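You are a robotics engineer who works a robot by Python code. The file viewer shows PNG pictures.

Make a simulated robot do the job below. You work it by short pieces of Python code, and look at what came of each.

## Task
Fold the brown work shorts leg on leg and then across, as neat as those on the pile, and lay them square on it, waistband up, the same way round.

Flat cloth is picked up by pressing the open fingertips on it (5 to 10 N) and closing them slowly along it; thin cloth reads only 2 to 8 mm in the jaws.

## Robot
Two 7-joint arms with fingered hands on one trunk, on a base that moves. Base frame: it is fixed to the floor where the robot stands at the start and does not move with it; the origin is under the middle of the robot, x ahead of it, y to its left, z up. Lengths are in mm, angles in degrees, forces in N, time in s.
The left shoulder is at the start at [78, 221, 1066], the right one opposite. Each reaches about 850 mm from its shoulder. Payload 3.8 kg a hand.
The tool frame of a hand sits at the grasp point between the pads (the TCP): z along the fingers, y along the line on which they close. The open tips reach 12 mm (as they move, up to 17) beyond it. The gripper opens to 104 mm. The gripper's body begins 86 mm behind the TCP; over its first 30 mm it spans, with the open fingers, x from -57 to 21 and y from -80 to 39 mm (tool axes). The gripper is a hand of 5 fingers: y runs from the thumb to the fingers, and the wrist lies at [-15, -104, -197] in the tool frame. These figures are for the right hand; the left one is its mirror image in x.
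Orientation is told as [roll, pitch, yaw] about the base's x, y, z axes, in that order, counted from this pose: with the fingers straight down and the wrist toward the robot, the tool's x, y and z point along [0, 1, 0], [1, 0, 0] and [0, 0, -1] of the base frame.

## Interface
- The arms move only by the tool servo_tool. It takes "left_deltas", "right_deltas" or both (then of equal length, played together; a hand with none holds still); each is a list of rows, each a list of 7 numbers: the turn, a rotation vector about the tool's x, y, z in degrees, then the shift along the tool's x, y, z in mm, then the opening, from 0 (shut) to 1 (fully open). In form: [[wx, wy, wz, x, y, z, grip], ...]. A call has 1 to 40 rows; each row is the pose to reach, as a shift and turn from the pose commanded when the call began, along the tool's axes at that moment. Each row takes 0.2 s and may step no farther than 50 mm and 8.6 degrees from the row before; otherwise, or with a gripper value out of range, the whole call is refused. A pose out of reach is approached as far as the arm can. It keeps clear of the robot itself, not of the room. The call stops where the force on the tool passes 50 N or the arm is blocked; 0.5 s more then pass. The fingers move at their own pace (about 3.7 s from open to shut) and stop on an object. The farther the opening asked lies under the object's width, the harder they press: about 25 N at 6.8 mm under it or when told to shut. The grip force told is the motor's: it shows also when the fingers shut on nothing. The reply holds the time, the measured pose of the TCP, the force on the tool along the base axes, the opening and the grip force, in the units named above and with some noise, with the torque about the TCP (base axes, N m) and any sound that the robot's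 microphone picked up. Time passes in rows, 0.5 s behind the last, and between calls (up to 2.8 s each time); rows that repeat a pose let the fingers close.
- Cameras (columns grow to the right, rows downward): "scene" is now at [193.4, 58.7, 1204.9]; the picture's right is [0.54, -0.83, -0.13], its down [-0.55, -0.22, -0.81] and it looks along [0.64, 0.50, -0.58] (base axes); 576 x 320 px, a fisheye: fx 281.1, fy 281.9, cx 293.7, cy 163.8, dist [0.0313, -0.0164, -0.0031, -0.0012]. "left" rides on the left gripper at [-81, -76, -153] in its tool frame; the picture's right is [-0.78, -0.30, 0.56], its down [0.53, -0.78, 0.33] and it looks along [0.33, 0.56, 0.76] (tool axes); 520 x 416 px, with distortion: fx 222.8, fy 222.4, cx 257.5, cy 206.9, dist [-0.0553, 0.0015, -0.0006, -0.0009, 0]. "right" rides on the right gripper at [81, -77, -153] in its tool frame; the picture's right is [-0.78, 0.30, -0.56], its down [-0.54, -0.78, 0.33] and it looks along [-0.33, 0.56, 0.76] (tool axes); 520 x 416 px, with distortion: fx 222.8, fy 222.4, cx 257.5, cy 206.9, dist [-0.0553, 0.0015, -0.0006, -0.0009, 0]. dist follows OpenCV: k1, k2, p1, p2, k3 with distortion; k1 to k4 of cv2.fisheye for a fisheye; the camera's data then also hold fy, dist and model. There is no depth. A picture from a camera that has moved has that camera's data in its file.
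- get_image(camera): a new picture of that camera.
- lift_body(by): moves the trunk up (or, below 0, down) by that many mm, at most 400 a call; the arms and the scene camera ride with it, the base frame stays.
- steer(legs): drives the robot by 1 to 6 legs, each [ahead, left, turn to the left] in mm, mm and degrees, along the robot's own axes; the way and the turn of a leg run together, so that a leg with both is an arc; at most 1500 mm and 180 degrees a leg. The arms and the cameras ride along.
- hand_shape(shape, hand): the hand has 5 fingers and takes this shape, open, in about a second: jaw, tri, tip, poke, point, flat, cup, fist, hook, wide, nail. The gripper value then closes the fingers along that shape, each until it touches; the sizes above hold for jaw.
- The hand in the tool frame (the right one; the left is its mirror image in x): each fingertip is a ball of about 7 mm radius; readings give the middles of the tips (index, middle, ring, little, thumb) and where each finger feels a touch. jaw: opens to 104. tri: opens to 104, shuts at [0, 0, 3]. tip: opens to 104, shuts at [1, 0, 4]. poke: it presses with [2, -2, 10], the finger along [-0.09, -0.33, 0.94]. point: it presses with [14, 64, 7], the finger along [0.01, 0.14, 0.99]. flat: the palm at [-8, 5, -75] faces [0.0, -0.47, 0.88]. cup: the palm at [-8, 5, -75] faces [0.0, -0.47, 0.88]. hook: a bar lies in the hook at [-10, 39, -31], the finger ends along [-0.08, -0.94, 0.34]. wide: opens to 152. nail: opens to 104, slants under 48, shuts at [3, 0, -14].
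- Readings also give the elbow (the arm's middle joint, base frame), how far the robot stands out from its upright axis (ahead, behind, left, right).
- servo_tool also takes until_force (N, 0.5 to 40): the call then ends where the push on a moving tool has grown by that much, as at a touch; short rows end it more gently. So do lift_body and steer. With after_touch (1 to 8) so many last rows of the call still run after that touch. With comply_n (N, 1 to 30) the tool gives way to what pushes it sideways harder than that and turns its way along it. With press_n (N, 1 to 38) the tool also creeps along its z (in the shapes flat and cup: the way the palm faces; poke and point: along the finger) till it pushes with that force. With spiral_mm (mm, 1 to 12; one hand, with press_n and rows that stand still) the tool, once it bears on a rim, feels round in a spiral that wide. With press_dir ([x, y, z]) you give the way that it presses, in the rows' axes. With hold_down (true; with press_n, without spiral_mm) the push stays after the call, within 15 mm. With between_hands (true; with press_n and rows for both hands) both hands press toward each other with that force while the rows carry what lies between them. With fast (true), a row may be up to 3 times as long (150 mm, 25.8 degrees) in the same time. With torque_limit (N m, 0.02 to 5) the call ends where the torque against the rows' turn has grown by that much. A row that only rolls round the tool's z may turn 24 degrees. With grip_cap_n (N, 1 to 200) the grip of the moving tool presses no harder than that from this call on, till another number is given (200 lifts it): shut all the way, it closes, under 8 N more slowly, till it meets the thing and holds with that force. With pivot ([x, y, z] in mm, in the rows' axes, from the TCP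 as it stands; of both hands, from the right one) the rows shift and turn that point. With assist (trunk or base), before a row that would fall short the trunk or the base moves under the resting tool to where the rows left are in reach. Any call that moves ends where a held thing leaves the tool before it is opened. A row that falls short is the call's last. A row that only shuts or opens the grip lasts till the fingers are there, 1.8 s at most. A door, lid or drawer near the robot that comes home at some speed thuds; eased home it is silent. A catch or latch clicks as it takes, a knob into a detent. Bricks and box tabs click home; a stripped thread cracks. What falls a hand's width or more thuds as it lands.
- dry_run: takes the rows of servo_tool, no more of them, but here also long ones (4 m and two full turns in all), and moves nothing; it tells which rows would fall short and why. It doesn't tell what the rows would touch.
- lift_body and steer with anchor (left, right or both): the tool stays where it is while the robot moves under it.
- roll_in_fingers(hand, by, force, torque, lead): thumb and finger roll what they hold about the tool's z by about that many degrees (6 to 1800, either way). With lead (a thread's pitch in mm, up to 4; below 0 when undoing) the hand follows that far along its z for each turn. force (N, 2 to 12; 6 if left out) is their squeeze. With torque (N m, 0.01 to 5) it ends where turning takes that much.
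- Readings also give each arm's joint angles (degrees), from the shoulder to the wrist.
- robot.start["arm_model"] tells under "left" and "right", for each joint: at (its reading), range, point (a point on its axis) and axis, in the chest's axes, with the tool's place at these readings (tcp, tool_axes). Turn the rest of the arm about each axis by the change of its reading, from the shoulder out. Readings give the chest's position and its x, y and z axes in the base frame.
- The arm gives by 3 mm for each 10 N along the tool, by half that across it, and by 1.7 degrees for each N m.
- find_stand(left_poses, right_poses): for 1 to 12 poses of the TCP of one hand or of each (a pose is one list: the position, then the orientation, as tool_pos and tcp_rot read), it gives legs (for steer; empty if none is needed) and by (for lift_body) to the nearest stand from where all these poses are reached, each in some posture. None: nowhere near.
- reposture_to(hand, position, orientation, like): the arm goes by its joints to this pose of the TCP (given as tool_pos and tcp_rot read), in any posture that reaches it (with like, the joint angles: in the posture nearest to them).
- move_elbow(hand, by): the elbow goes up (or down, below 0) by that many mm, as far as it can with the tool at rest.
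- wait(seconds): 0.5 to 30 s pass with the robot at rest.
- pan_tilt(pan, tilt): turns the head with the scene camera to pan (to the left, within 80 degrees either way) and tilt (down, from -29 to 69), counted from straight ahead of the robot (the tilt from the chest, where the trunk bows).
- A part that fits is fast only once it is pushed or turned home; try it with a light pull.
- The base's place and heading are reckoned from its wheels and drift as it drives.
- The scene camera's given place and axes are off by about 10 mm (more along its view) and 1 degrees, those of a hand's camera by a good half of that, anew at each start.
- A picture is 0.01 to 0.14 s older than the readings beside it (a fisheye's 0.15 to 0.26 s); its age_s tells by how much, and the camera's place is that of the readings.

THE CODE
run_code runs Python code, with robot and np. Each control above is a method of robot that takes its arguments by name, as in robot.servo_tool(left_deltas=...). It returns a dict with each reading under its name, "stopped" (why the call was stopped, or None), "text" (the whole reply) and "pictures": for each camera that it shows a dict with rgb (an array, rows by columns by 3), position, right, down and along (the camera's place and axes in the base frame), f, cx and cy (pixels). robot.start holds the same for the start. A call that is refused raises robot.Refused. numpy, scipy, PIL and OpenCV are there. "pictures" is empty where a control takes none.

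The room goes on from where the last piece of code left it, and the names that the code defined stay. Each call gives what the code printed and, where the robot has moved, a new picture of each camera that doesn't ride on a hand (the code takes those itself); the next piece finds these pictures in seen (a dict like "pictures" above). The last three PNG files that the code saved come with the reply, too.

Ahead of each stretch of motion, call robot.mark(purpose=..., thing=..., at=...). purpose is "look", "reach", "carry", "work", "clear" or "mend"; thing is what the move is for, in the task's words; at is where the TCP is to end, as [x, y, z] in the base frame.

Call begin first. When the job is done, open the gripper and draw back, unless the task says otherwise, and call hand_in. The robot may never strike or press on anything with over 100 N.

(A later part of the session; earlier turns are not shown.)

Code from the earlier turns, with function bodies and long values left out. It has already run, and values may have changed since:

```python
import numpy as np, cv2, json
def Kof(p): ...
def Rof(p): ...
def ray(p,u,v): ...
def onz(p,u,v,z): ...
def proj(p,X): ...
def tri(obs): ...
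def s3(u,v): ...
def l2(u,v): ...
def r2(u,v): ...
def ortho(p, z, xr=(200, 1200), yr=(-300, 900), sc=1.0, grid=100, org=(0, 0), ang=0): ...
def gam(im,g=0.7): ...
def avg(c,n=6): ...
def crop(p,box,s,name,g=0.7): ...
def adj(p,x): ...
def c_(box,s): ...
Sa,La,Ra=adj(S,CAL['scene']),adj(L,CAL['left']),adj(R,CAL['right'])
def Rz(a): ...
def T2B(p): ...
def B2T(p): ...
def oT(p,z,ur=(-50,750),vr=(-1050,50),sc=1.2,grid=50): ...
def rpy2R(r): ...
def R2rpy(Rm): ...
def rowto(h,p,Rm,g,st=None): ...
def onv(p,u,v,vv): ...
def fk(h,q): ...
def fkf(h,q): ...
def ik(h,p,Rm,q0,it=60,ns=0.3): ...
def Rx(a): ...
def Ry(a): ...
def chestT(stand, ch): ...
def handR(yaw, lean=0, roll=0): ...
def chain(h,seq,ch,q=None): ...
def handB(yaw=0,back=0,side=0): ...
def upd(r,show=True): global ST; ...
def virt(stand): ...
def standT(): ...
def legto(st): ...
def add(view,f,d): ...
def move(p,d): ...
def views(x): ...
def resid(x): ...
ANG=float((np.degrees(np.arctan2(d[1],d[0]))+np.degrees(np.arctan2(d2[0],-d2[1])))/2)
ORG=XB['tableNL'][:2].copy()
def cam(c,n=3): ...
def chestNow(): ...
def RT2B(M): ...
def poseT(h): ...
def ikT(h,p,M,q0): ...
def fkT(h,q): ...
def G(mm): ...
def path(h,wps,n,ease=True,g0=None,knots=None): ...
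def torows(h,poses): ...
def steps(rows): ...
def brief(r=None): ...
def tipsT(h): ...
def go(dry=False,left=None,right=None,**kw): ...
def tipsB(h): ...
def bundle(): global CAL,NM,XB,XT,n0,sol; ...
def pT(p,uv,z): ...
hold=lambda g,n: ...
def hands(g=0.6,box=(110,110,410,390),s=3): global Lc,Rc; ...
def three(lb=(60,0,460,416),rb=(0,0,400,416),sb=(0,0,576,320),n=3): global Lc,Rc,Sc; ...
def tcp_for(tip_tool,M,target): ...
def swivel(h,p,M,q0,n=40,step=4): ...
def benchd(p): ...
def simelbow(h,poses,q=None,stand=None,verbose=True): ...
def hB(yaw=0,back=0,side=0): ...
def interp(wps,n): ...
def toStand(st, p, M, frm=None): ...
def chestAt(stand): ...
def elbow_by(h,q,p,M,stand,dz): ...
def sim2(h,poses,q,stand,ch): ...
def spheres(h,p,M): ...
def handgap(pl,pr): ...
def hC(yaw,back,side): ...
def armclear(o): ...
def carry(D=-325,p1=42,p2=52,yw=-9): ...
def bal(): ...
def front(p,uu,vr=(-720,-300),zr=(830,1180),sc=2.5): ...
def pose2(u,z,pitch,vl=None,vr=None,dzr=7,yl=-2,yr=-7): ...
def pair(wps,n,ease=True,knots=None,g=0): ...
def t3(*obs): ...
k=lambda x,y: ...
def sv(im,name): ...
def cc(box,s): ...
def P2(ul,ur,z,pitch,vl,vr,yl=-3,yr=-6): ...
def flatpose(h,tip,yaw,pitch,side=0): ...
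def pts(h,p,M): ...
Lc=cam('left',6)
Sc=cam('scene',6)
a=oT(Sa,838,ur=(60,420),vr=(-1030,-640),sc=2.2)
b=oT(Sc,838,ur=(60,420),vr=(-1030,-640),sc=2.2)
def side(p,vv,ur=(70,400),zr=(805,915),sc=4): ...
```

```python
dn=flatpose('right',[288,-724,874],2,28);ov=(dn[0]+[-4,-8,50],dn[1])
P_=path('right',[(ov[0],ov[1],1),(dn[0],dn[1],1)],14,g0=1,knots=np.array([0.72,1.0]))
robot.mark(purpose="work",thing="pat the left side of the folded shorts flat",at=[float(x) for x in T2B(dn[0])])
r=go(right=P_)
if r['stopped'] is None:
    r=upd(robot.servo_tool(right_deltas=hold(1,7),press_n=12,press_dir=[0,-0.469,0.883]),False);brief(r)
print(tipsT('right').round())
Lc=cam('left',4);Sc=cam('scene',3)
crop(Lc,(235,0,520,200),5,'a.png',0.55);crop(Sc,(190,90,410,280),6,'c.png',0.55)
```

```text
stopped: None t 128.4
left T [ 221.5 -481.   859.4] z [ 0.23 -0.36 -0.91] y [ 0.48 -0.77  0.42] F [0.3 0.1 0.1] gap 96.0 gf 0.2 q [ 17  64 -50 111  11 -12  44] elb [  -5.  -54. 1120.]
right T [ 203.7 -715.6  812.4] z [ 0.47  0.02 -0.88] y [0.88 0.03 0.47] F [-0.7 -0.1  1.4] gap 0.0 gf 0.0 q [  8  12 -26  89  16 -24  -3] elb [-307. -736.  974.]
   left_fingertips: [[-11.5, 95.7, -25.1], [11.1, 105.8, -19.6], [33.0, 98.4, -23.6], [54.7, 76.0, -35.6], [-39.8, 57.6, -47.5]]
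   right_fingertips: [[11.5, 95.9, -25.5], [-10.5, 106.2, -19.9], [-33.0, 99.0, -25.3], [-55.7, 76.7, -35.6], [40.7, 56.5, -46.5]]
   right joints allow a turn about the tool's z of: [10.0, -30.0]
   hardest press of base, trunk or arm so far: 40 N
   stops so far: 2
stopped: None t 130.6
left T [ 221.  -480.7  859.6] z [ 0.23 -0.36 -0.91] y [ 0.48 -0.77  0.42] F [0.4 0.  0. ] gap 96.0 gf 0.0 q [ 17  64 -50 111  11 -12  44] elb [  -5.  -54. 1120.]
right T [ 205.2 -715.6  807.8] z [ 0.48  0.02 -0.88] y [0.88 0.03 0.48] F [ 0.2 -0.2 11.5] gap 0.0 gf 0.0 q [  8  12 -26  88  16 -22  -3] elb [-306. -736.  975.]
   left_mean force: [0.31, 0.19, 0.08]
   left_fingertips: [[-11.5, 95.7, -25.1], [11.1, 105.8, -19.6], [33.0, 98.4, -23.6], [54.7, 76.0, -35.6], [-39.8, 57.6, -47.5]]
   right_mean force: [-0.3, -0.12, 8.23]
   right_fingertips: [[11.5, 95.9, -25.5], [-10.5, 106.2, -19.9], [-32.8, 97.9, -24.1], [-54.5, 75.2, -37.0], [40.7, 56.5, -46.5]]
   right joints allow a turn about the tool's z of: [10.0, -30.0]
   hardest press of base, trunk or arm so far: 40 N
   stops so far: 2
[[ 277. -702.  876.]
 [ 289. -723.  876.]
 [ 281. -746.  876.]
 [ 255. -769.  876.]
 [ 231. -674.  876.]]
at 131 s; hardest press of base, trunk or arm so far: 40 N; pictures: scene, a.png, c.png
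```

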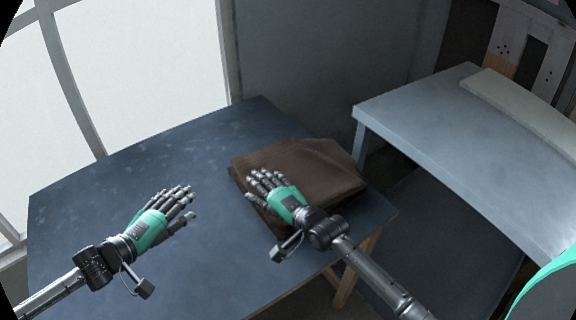

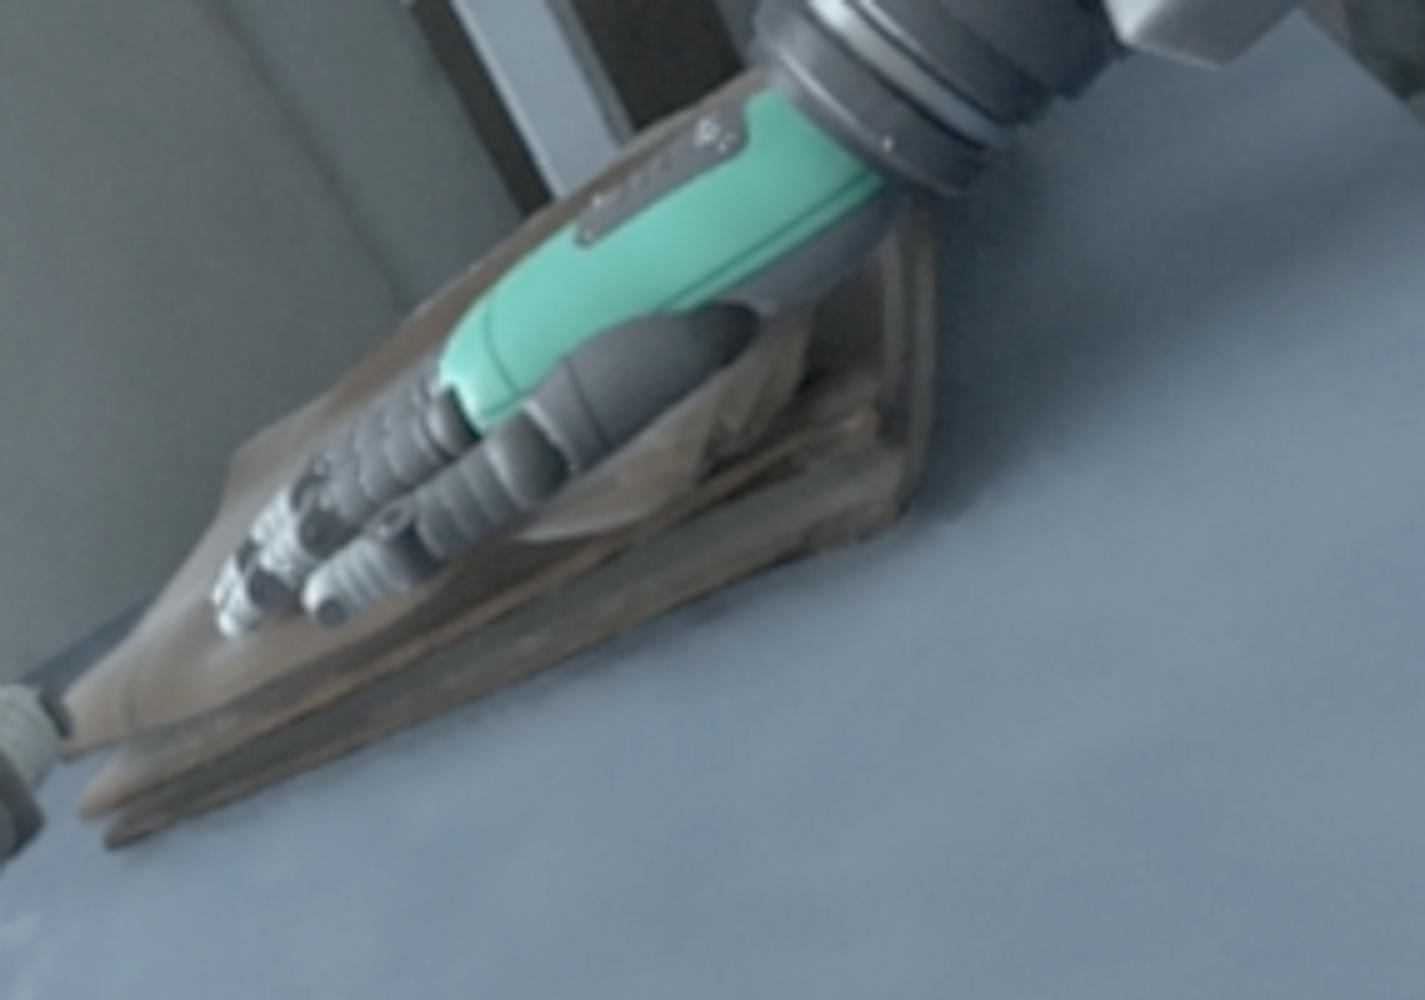

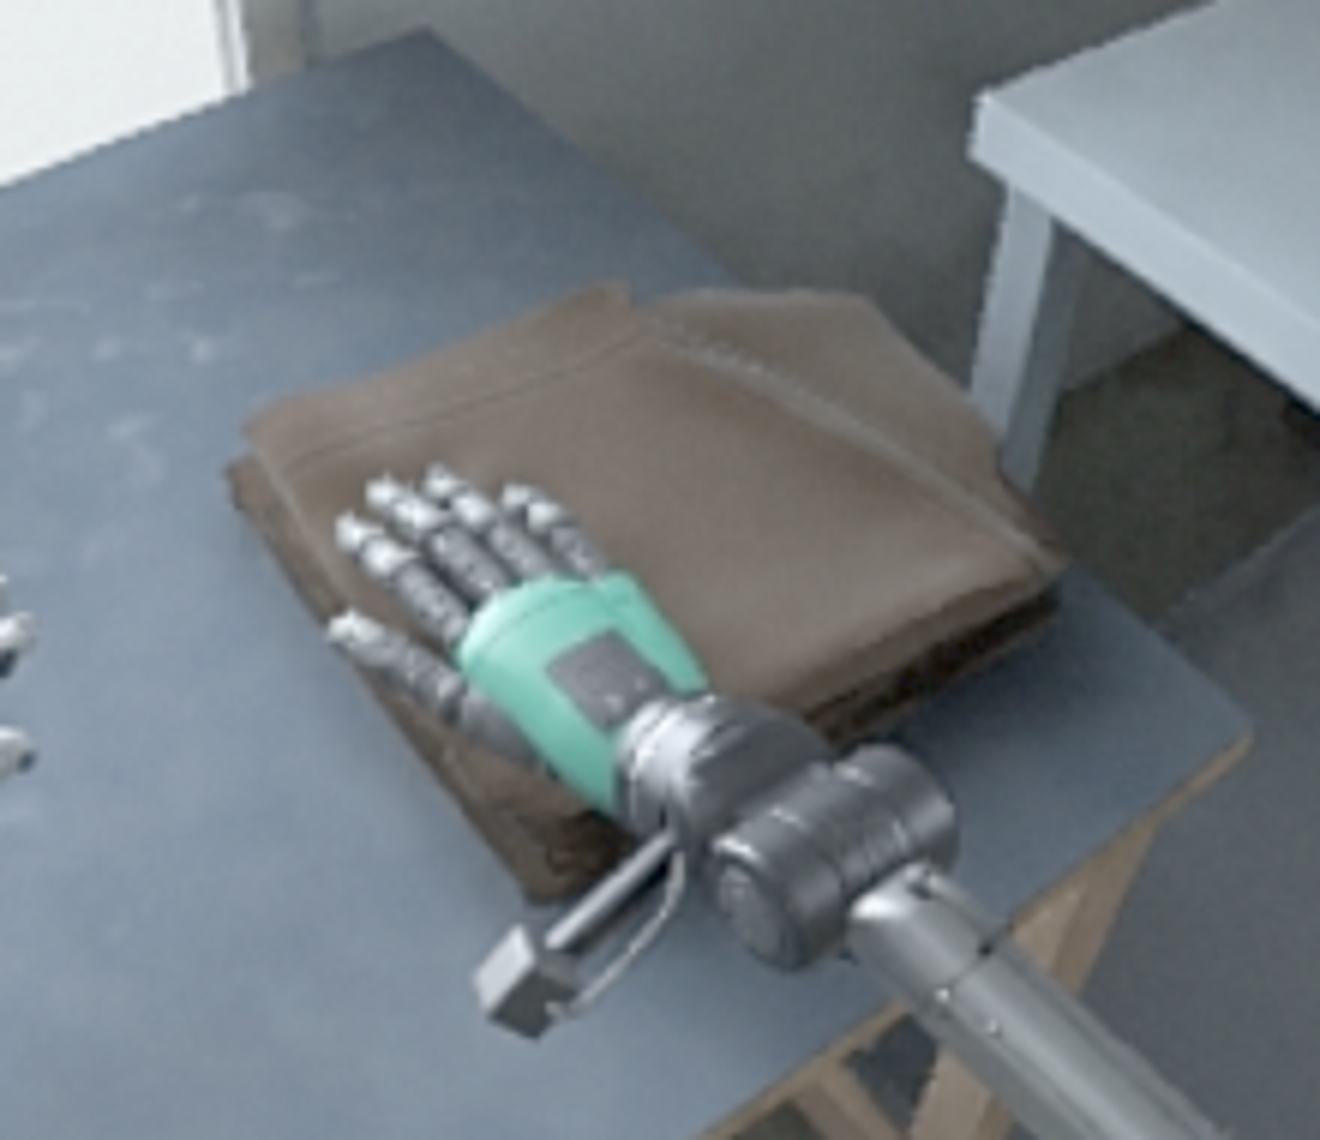

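```python
p0,M0=poseT('right');piv=np.array([160,-855,0.])
P_=[]
for a in np.r_[np.linspace(0,4.5,7)[1:],4.5]:
    D=Rz(a);q=D@(p0-piv)+piv;P_.append((q,D@M0,1))
print(P_[-1][0]-p0)
robot.mark(purpose="work",thing="square the folded shorts on the pile",at=[float(x) for x in T2B(P_[-1][0])])
S_before=Sc
r=go(right=P_,press_n=10,press_dir=[0,-0.48,0.877])
Lc=cam('left',4);Sc=cam('scene',5)
crop(Lc,(235,0,520,200),5,'a.png',0.55)
a=oT(S_before,860,ur=(60,420),vr=(-1030,-640),sc=2.2);b=oT(Sc,860,ur=(60,420),vr=(-1030,-640),sc=2.2)
sv(np.hstack([a,b]),'c.png')
```

```text
[-11.07485732   3.12053396   0.        ]
stopped: None t 132.6
left T [ 221.3 -480.5  859.5] z [ 0.23 -0.36 -0.91] y [ 0.48 -0.77  0.42] F [0.4 0.1 0.2] gap 96.0 gf 0.0 q [ 17  64 -50 111  11 -12  44] elb [  -5.  -54. 1120.]
right T [ 193.6 -711.8  804. ] z [ 0.47  0.05 -0.88] y [0.88 0.09 0.47] F [ 0.9 -0.   7.3] gap 0.0 gf 0.0 q [  9  18 -31  89  23 -20  -4] elb [-314. -763.  982.]
   left_fingertips: [[-11.5, 95.7, -25.1], [11.1, 105.8, -19.6], [33.0, 98.4, -23.6], [54.7, 76.0, -35.6], [-39.8, 57.6, -47.5]]
   right_fingertips: [[11.5, 95.9, -25.5], [-10.9, 105.4, -19.3], [-33.2, 97.7, -22.7], [-55.2, 76.3, -37.3], [41.3, 57.0, -47.3]]
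   right joints allow a turn about the tool's z of: [20.0, -20.0]
   hardest press of base, trunk or arm so far: 40 N
   stops so far: 2
at 133 s; hardest press of base, trunk or arm so far: 40 N; pictures: scene, a.png, c.png
```

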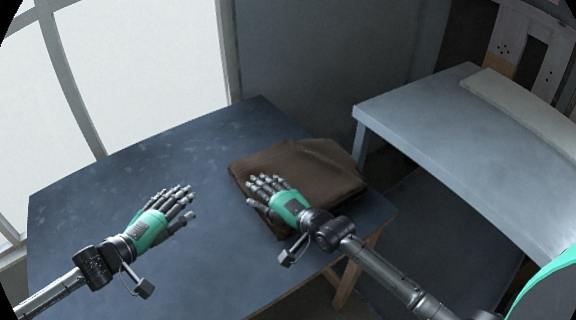

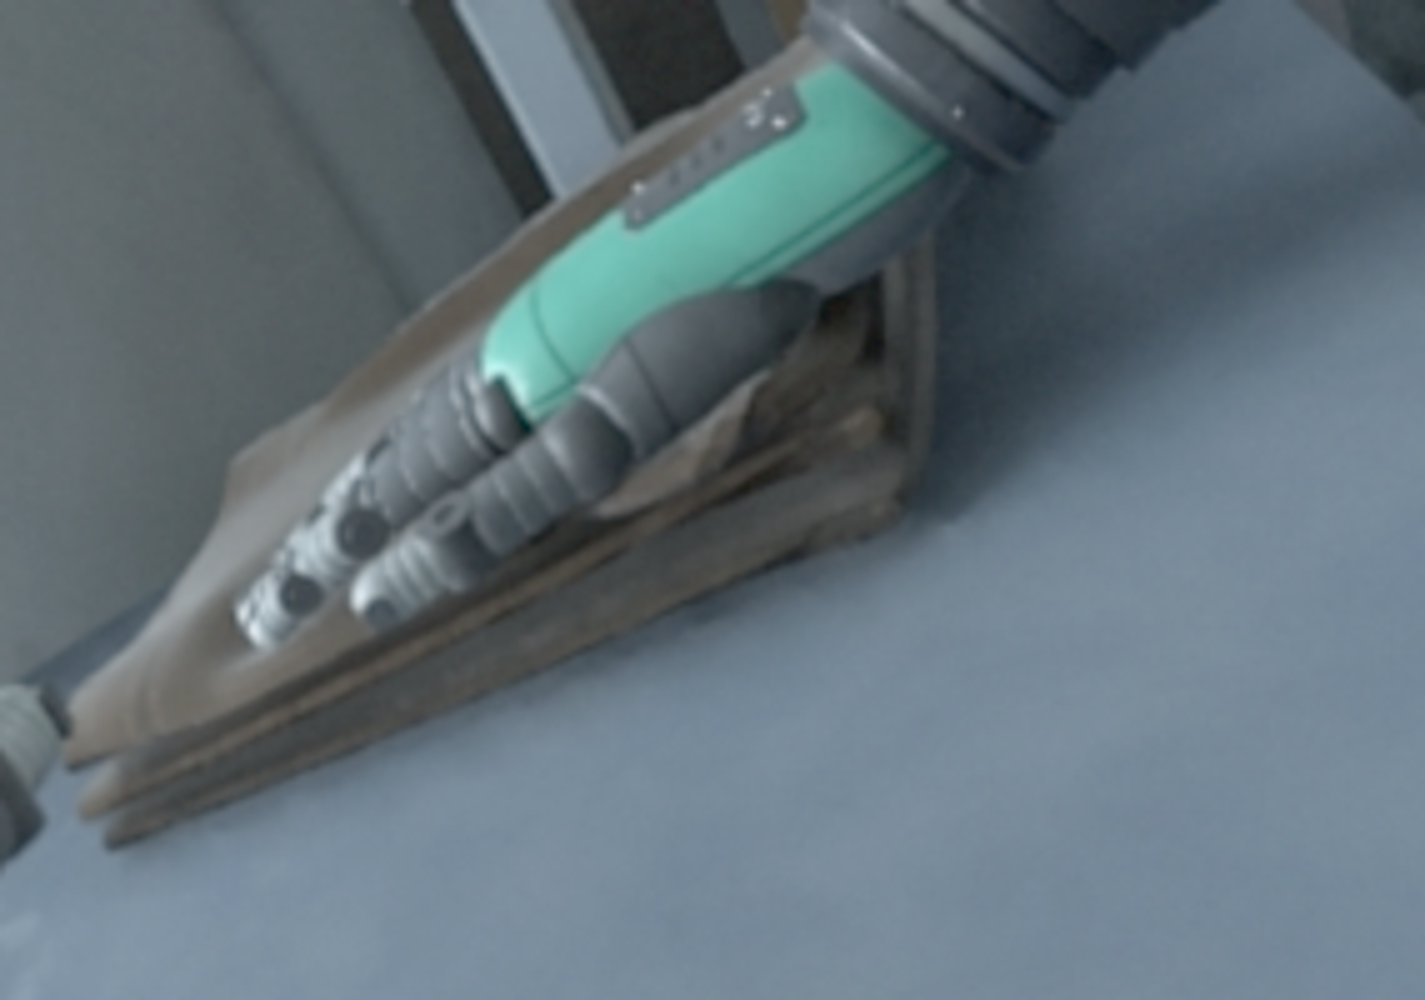

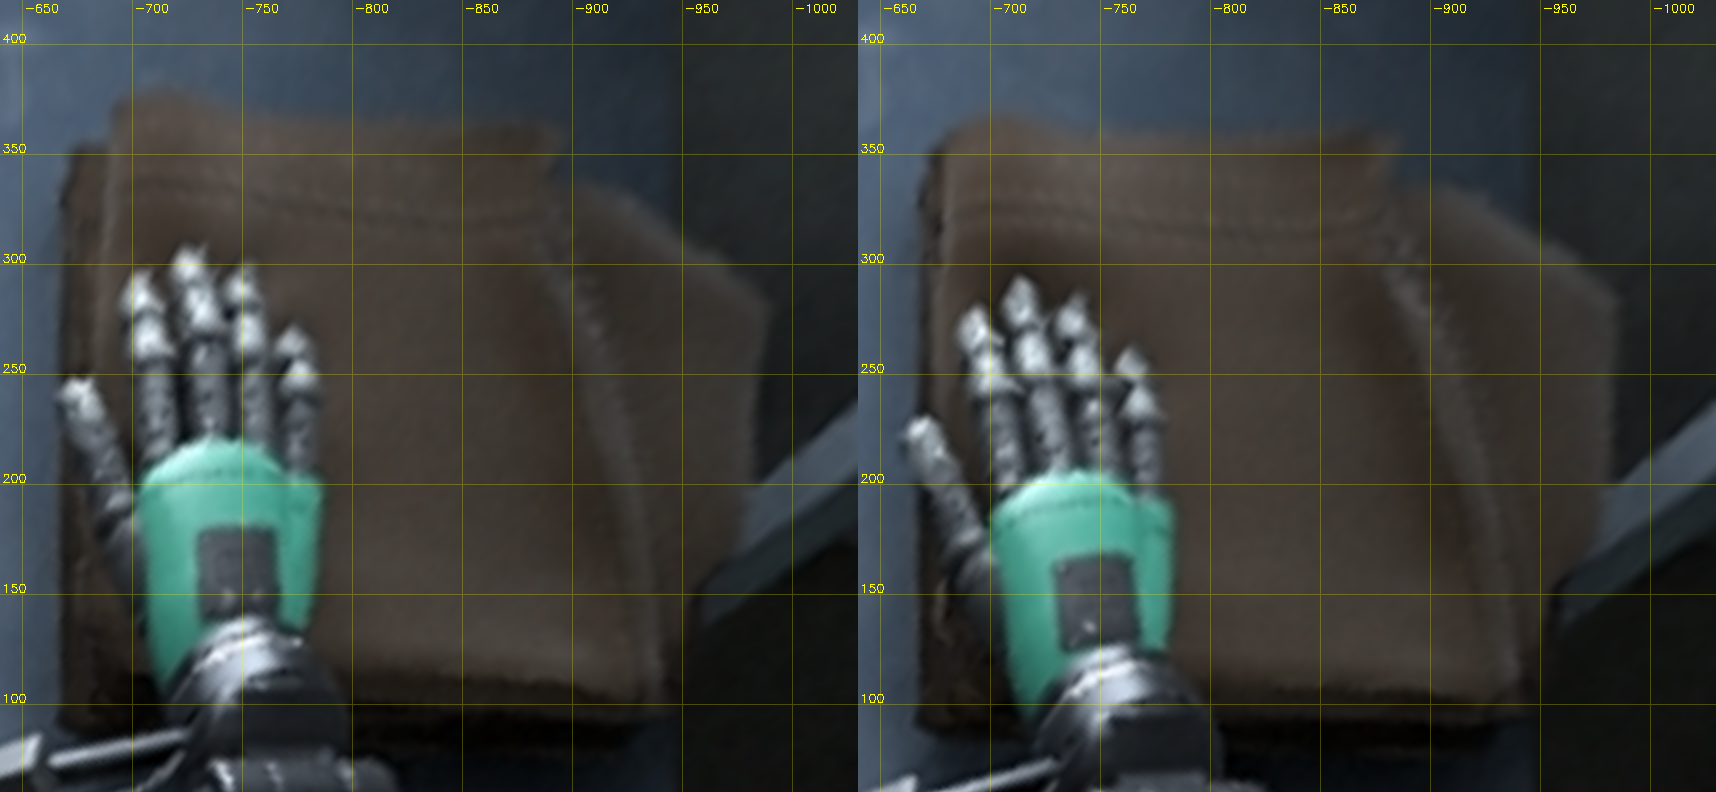

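```python
p0,M0=poseT('right')
fin=flatpose('right',[130,-880,1078],0,22)
P_=path('right',[(p0+[0,0,42],M0,1),(fin[0],fin[1],1)],14,g0=1,knots=np.array([0.28,1.0]))
o=simelbow('right',P_,verbose=False);cl=[round(armclear(x)) for x in o];print(cl,max(x[1] for x in o))
assert min(cl)>40
robot.mark(purpose="clear",thing="folded shorts on the pile",at=[float(x) for x in T2B(fin[0])])
r=go(right=P_)
Lc=cam('left',6);Rc=cam('right',6);Sc=cam('scene',6)
sv(np.vstack([side(Lc,-685),side(Lc,-725)]),'a.png')
crop(Rc,(10,100,290,320),5,'b.png',0.5)
a=oT(Sc,860,ur=(60,420),vr=(-1030,-640),sc=2.2);b=oT(Rc,860,ur=(60,420),vr=(-1030,-640),sc=2.2)
sv(np.hstack([a,b]),'c.png')
```

```text
[154, 154, 153, 153, 153, 152, 144, 132, 116, 98, 84, 74, 71, 72] 5.271441804947985e-13
stopped: None t 136.4
left T [ 221.8 -481.1  859.1] z [ 0.23 -0.36 -0.91] y [ 0.48 -0.77  0.42] F [0.4 0.1 0.1] gap 96.0 gf 0.1 q [ 16  64 -50 111  11 -12  44] elb [  -5.  -54. 1120.]
right T [  42.2 -871.9 1018.3] z [ 0.37  0.   -0.93] y [0.93 0.01 0.37] F [-0.4  0.2 -0.8] gap 0.0 gf 0.0 q [-12  50  11 130  55 -50   0] elb [-445. -869. 1075.]
   left_fingertips: [[-11.5, 95.7, -25.1], [11.1, 105.8, -19.6], [33.0, 98.4, -23.6], [54.7, 76.0, -35.6], [-39.8, 57.6, -47.5]]
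   right_fingertips: [[11.5, 95.9, -25.5], [-10.7, 106.0, -20.4], [-33.2, 98.1, -23.4], [-55.3, 76.5, -35.8], [40.6, 57.4, -46.8]]
   right joints allow a turn about the tool's z of: [120.0, -200.0]
   hardest press of base, trunk or arm so far: 40 N
   stops so far: 2
at 136 s; hardest press of base, trunk or arm so far: 40 N; pictures: scene, a.png, b.png, c.png
```

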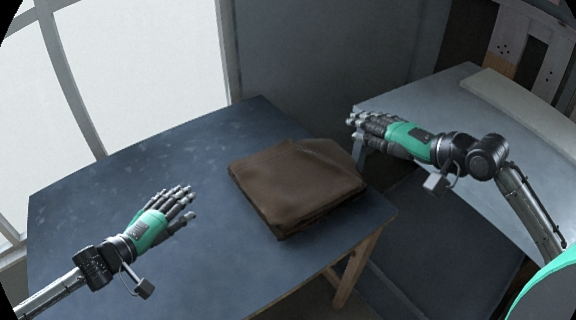

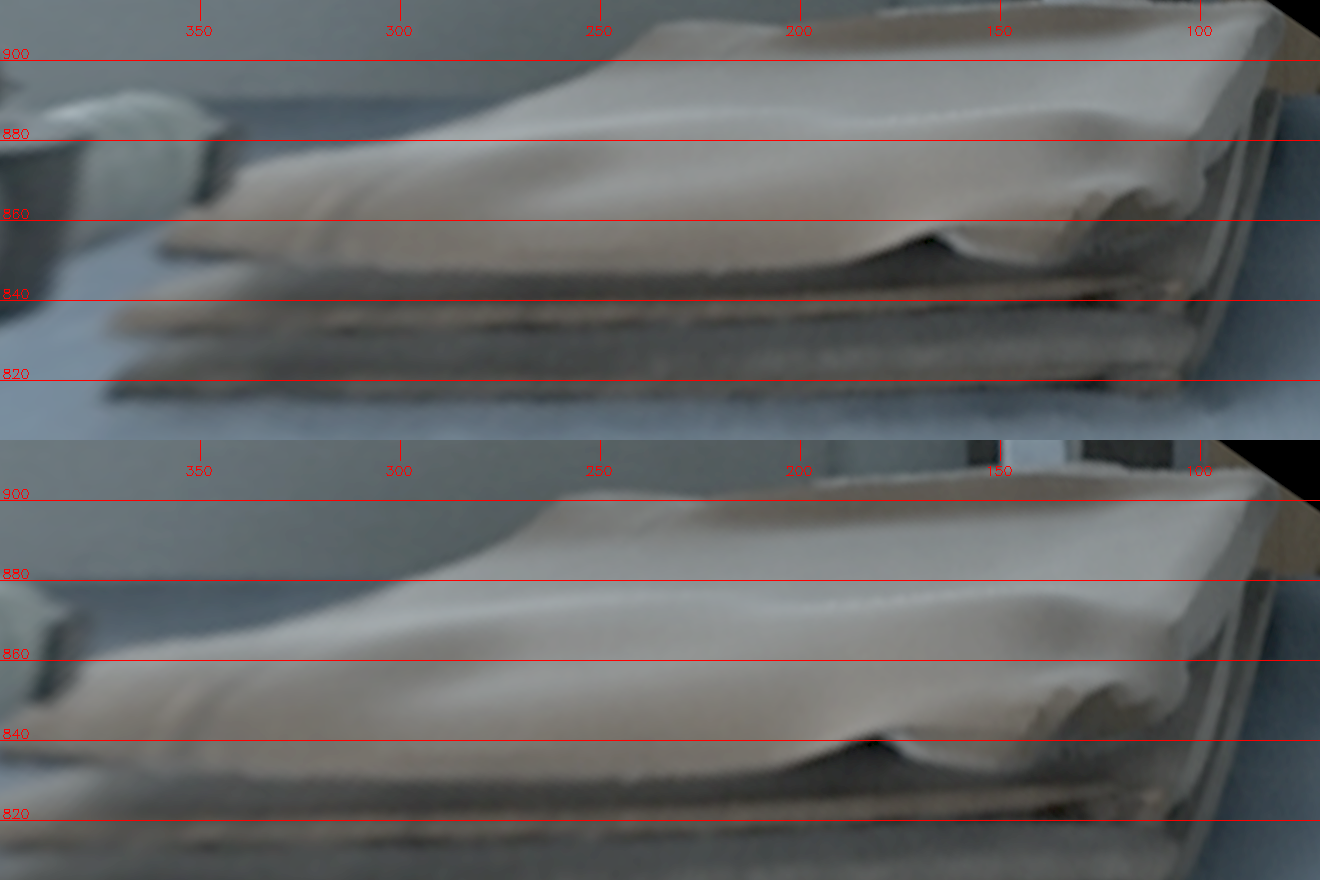

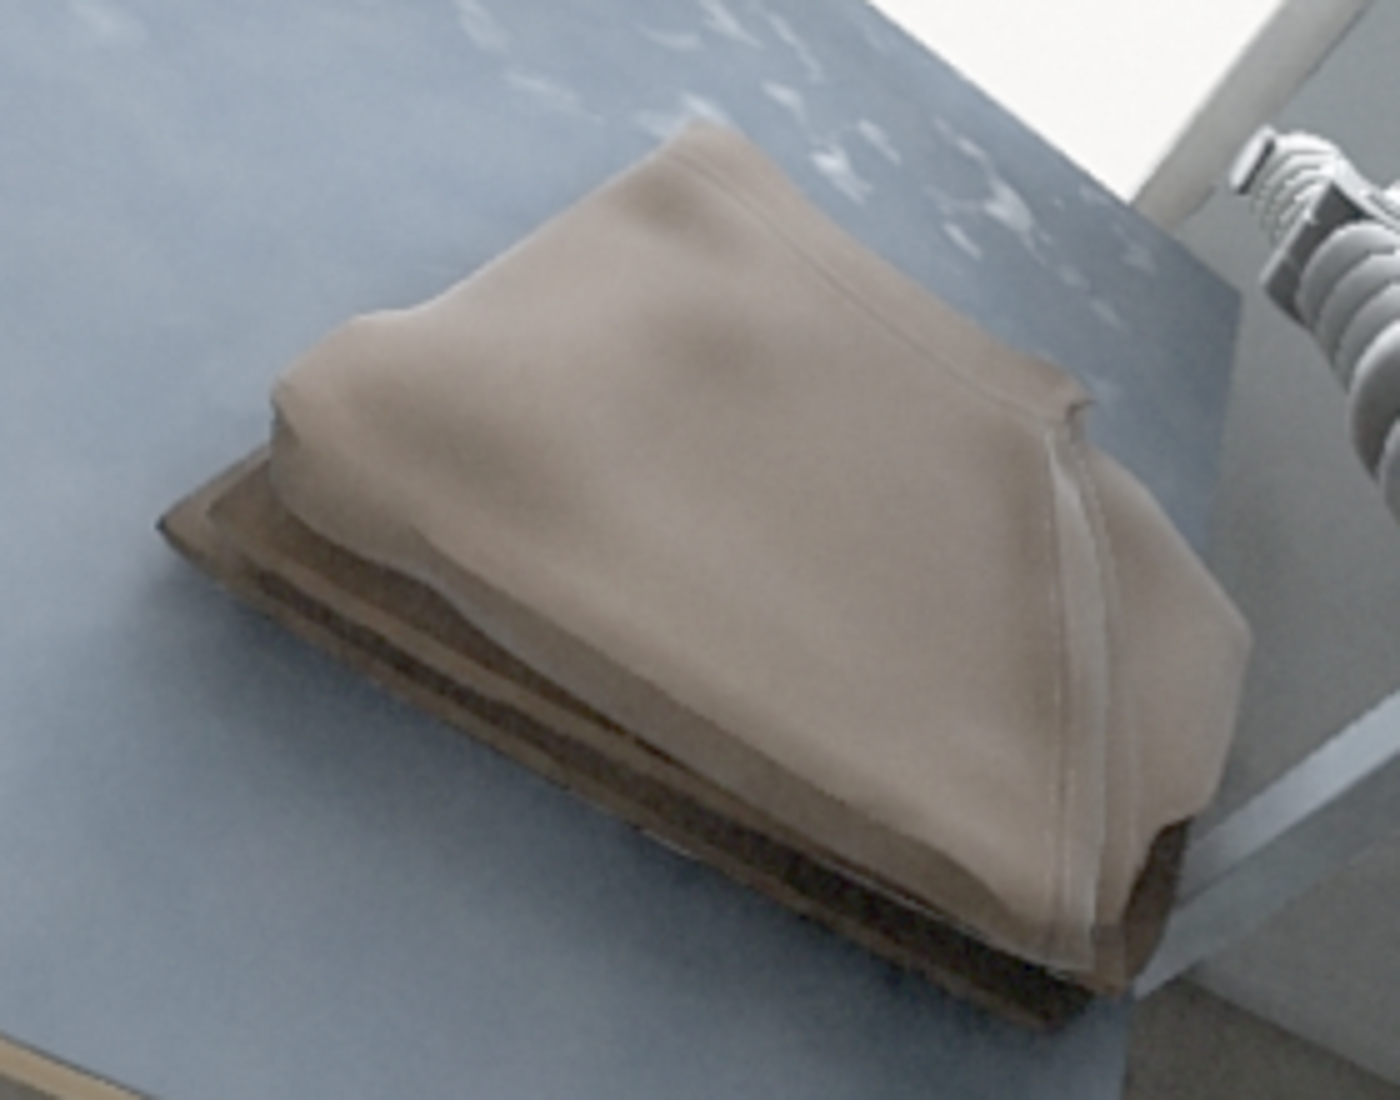

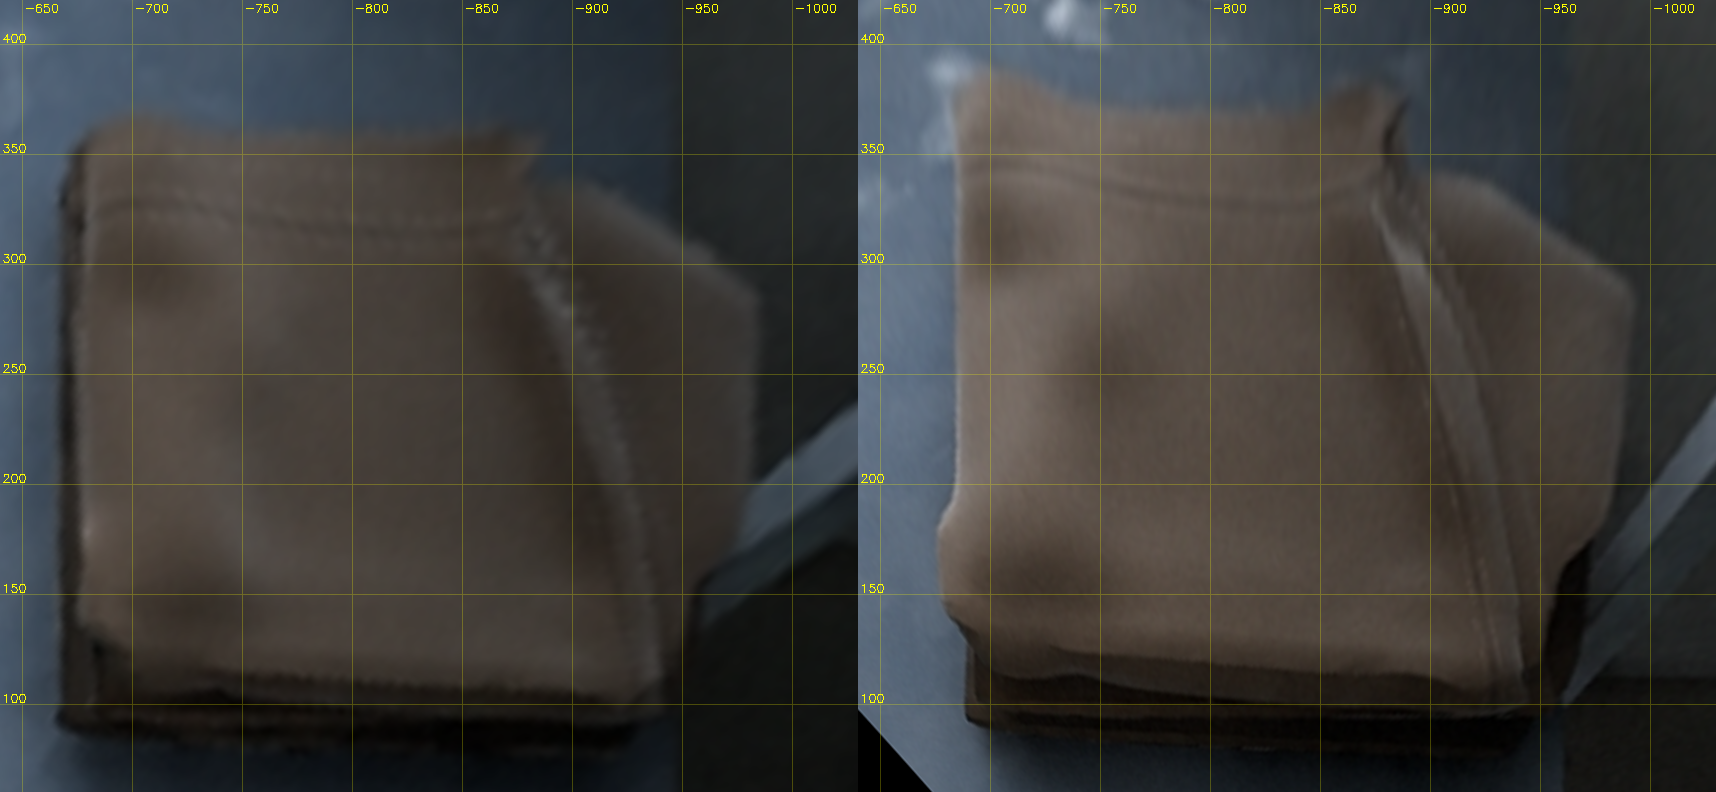

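Request:
hand_in()

```text
Handed in.
```

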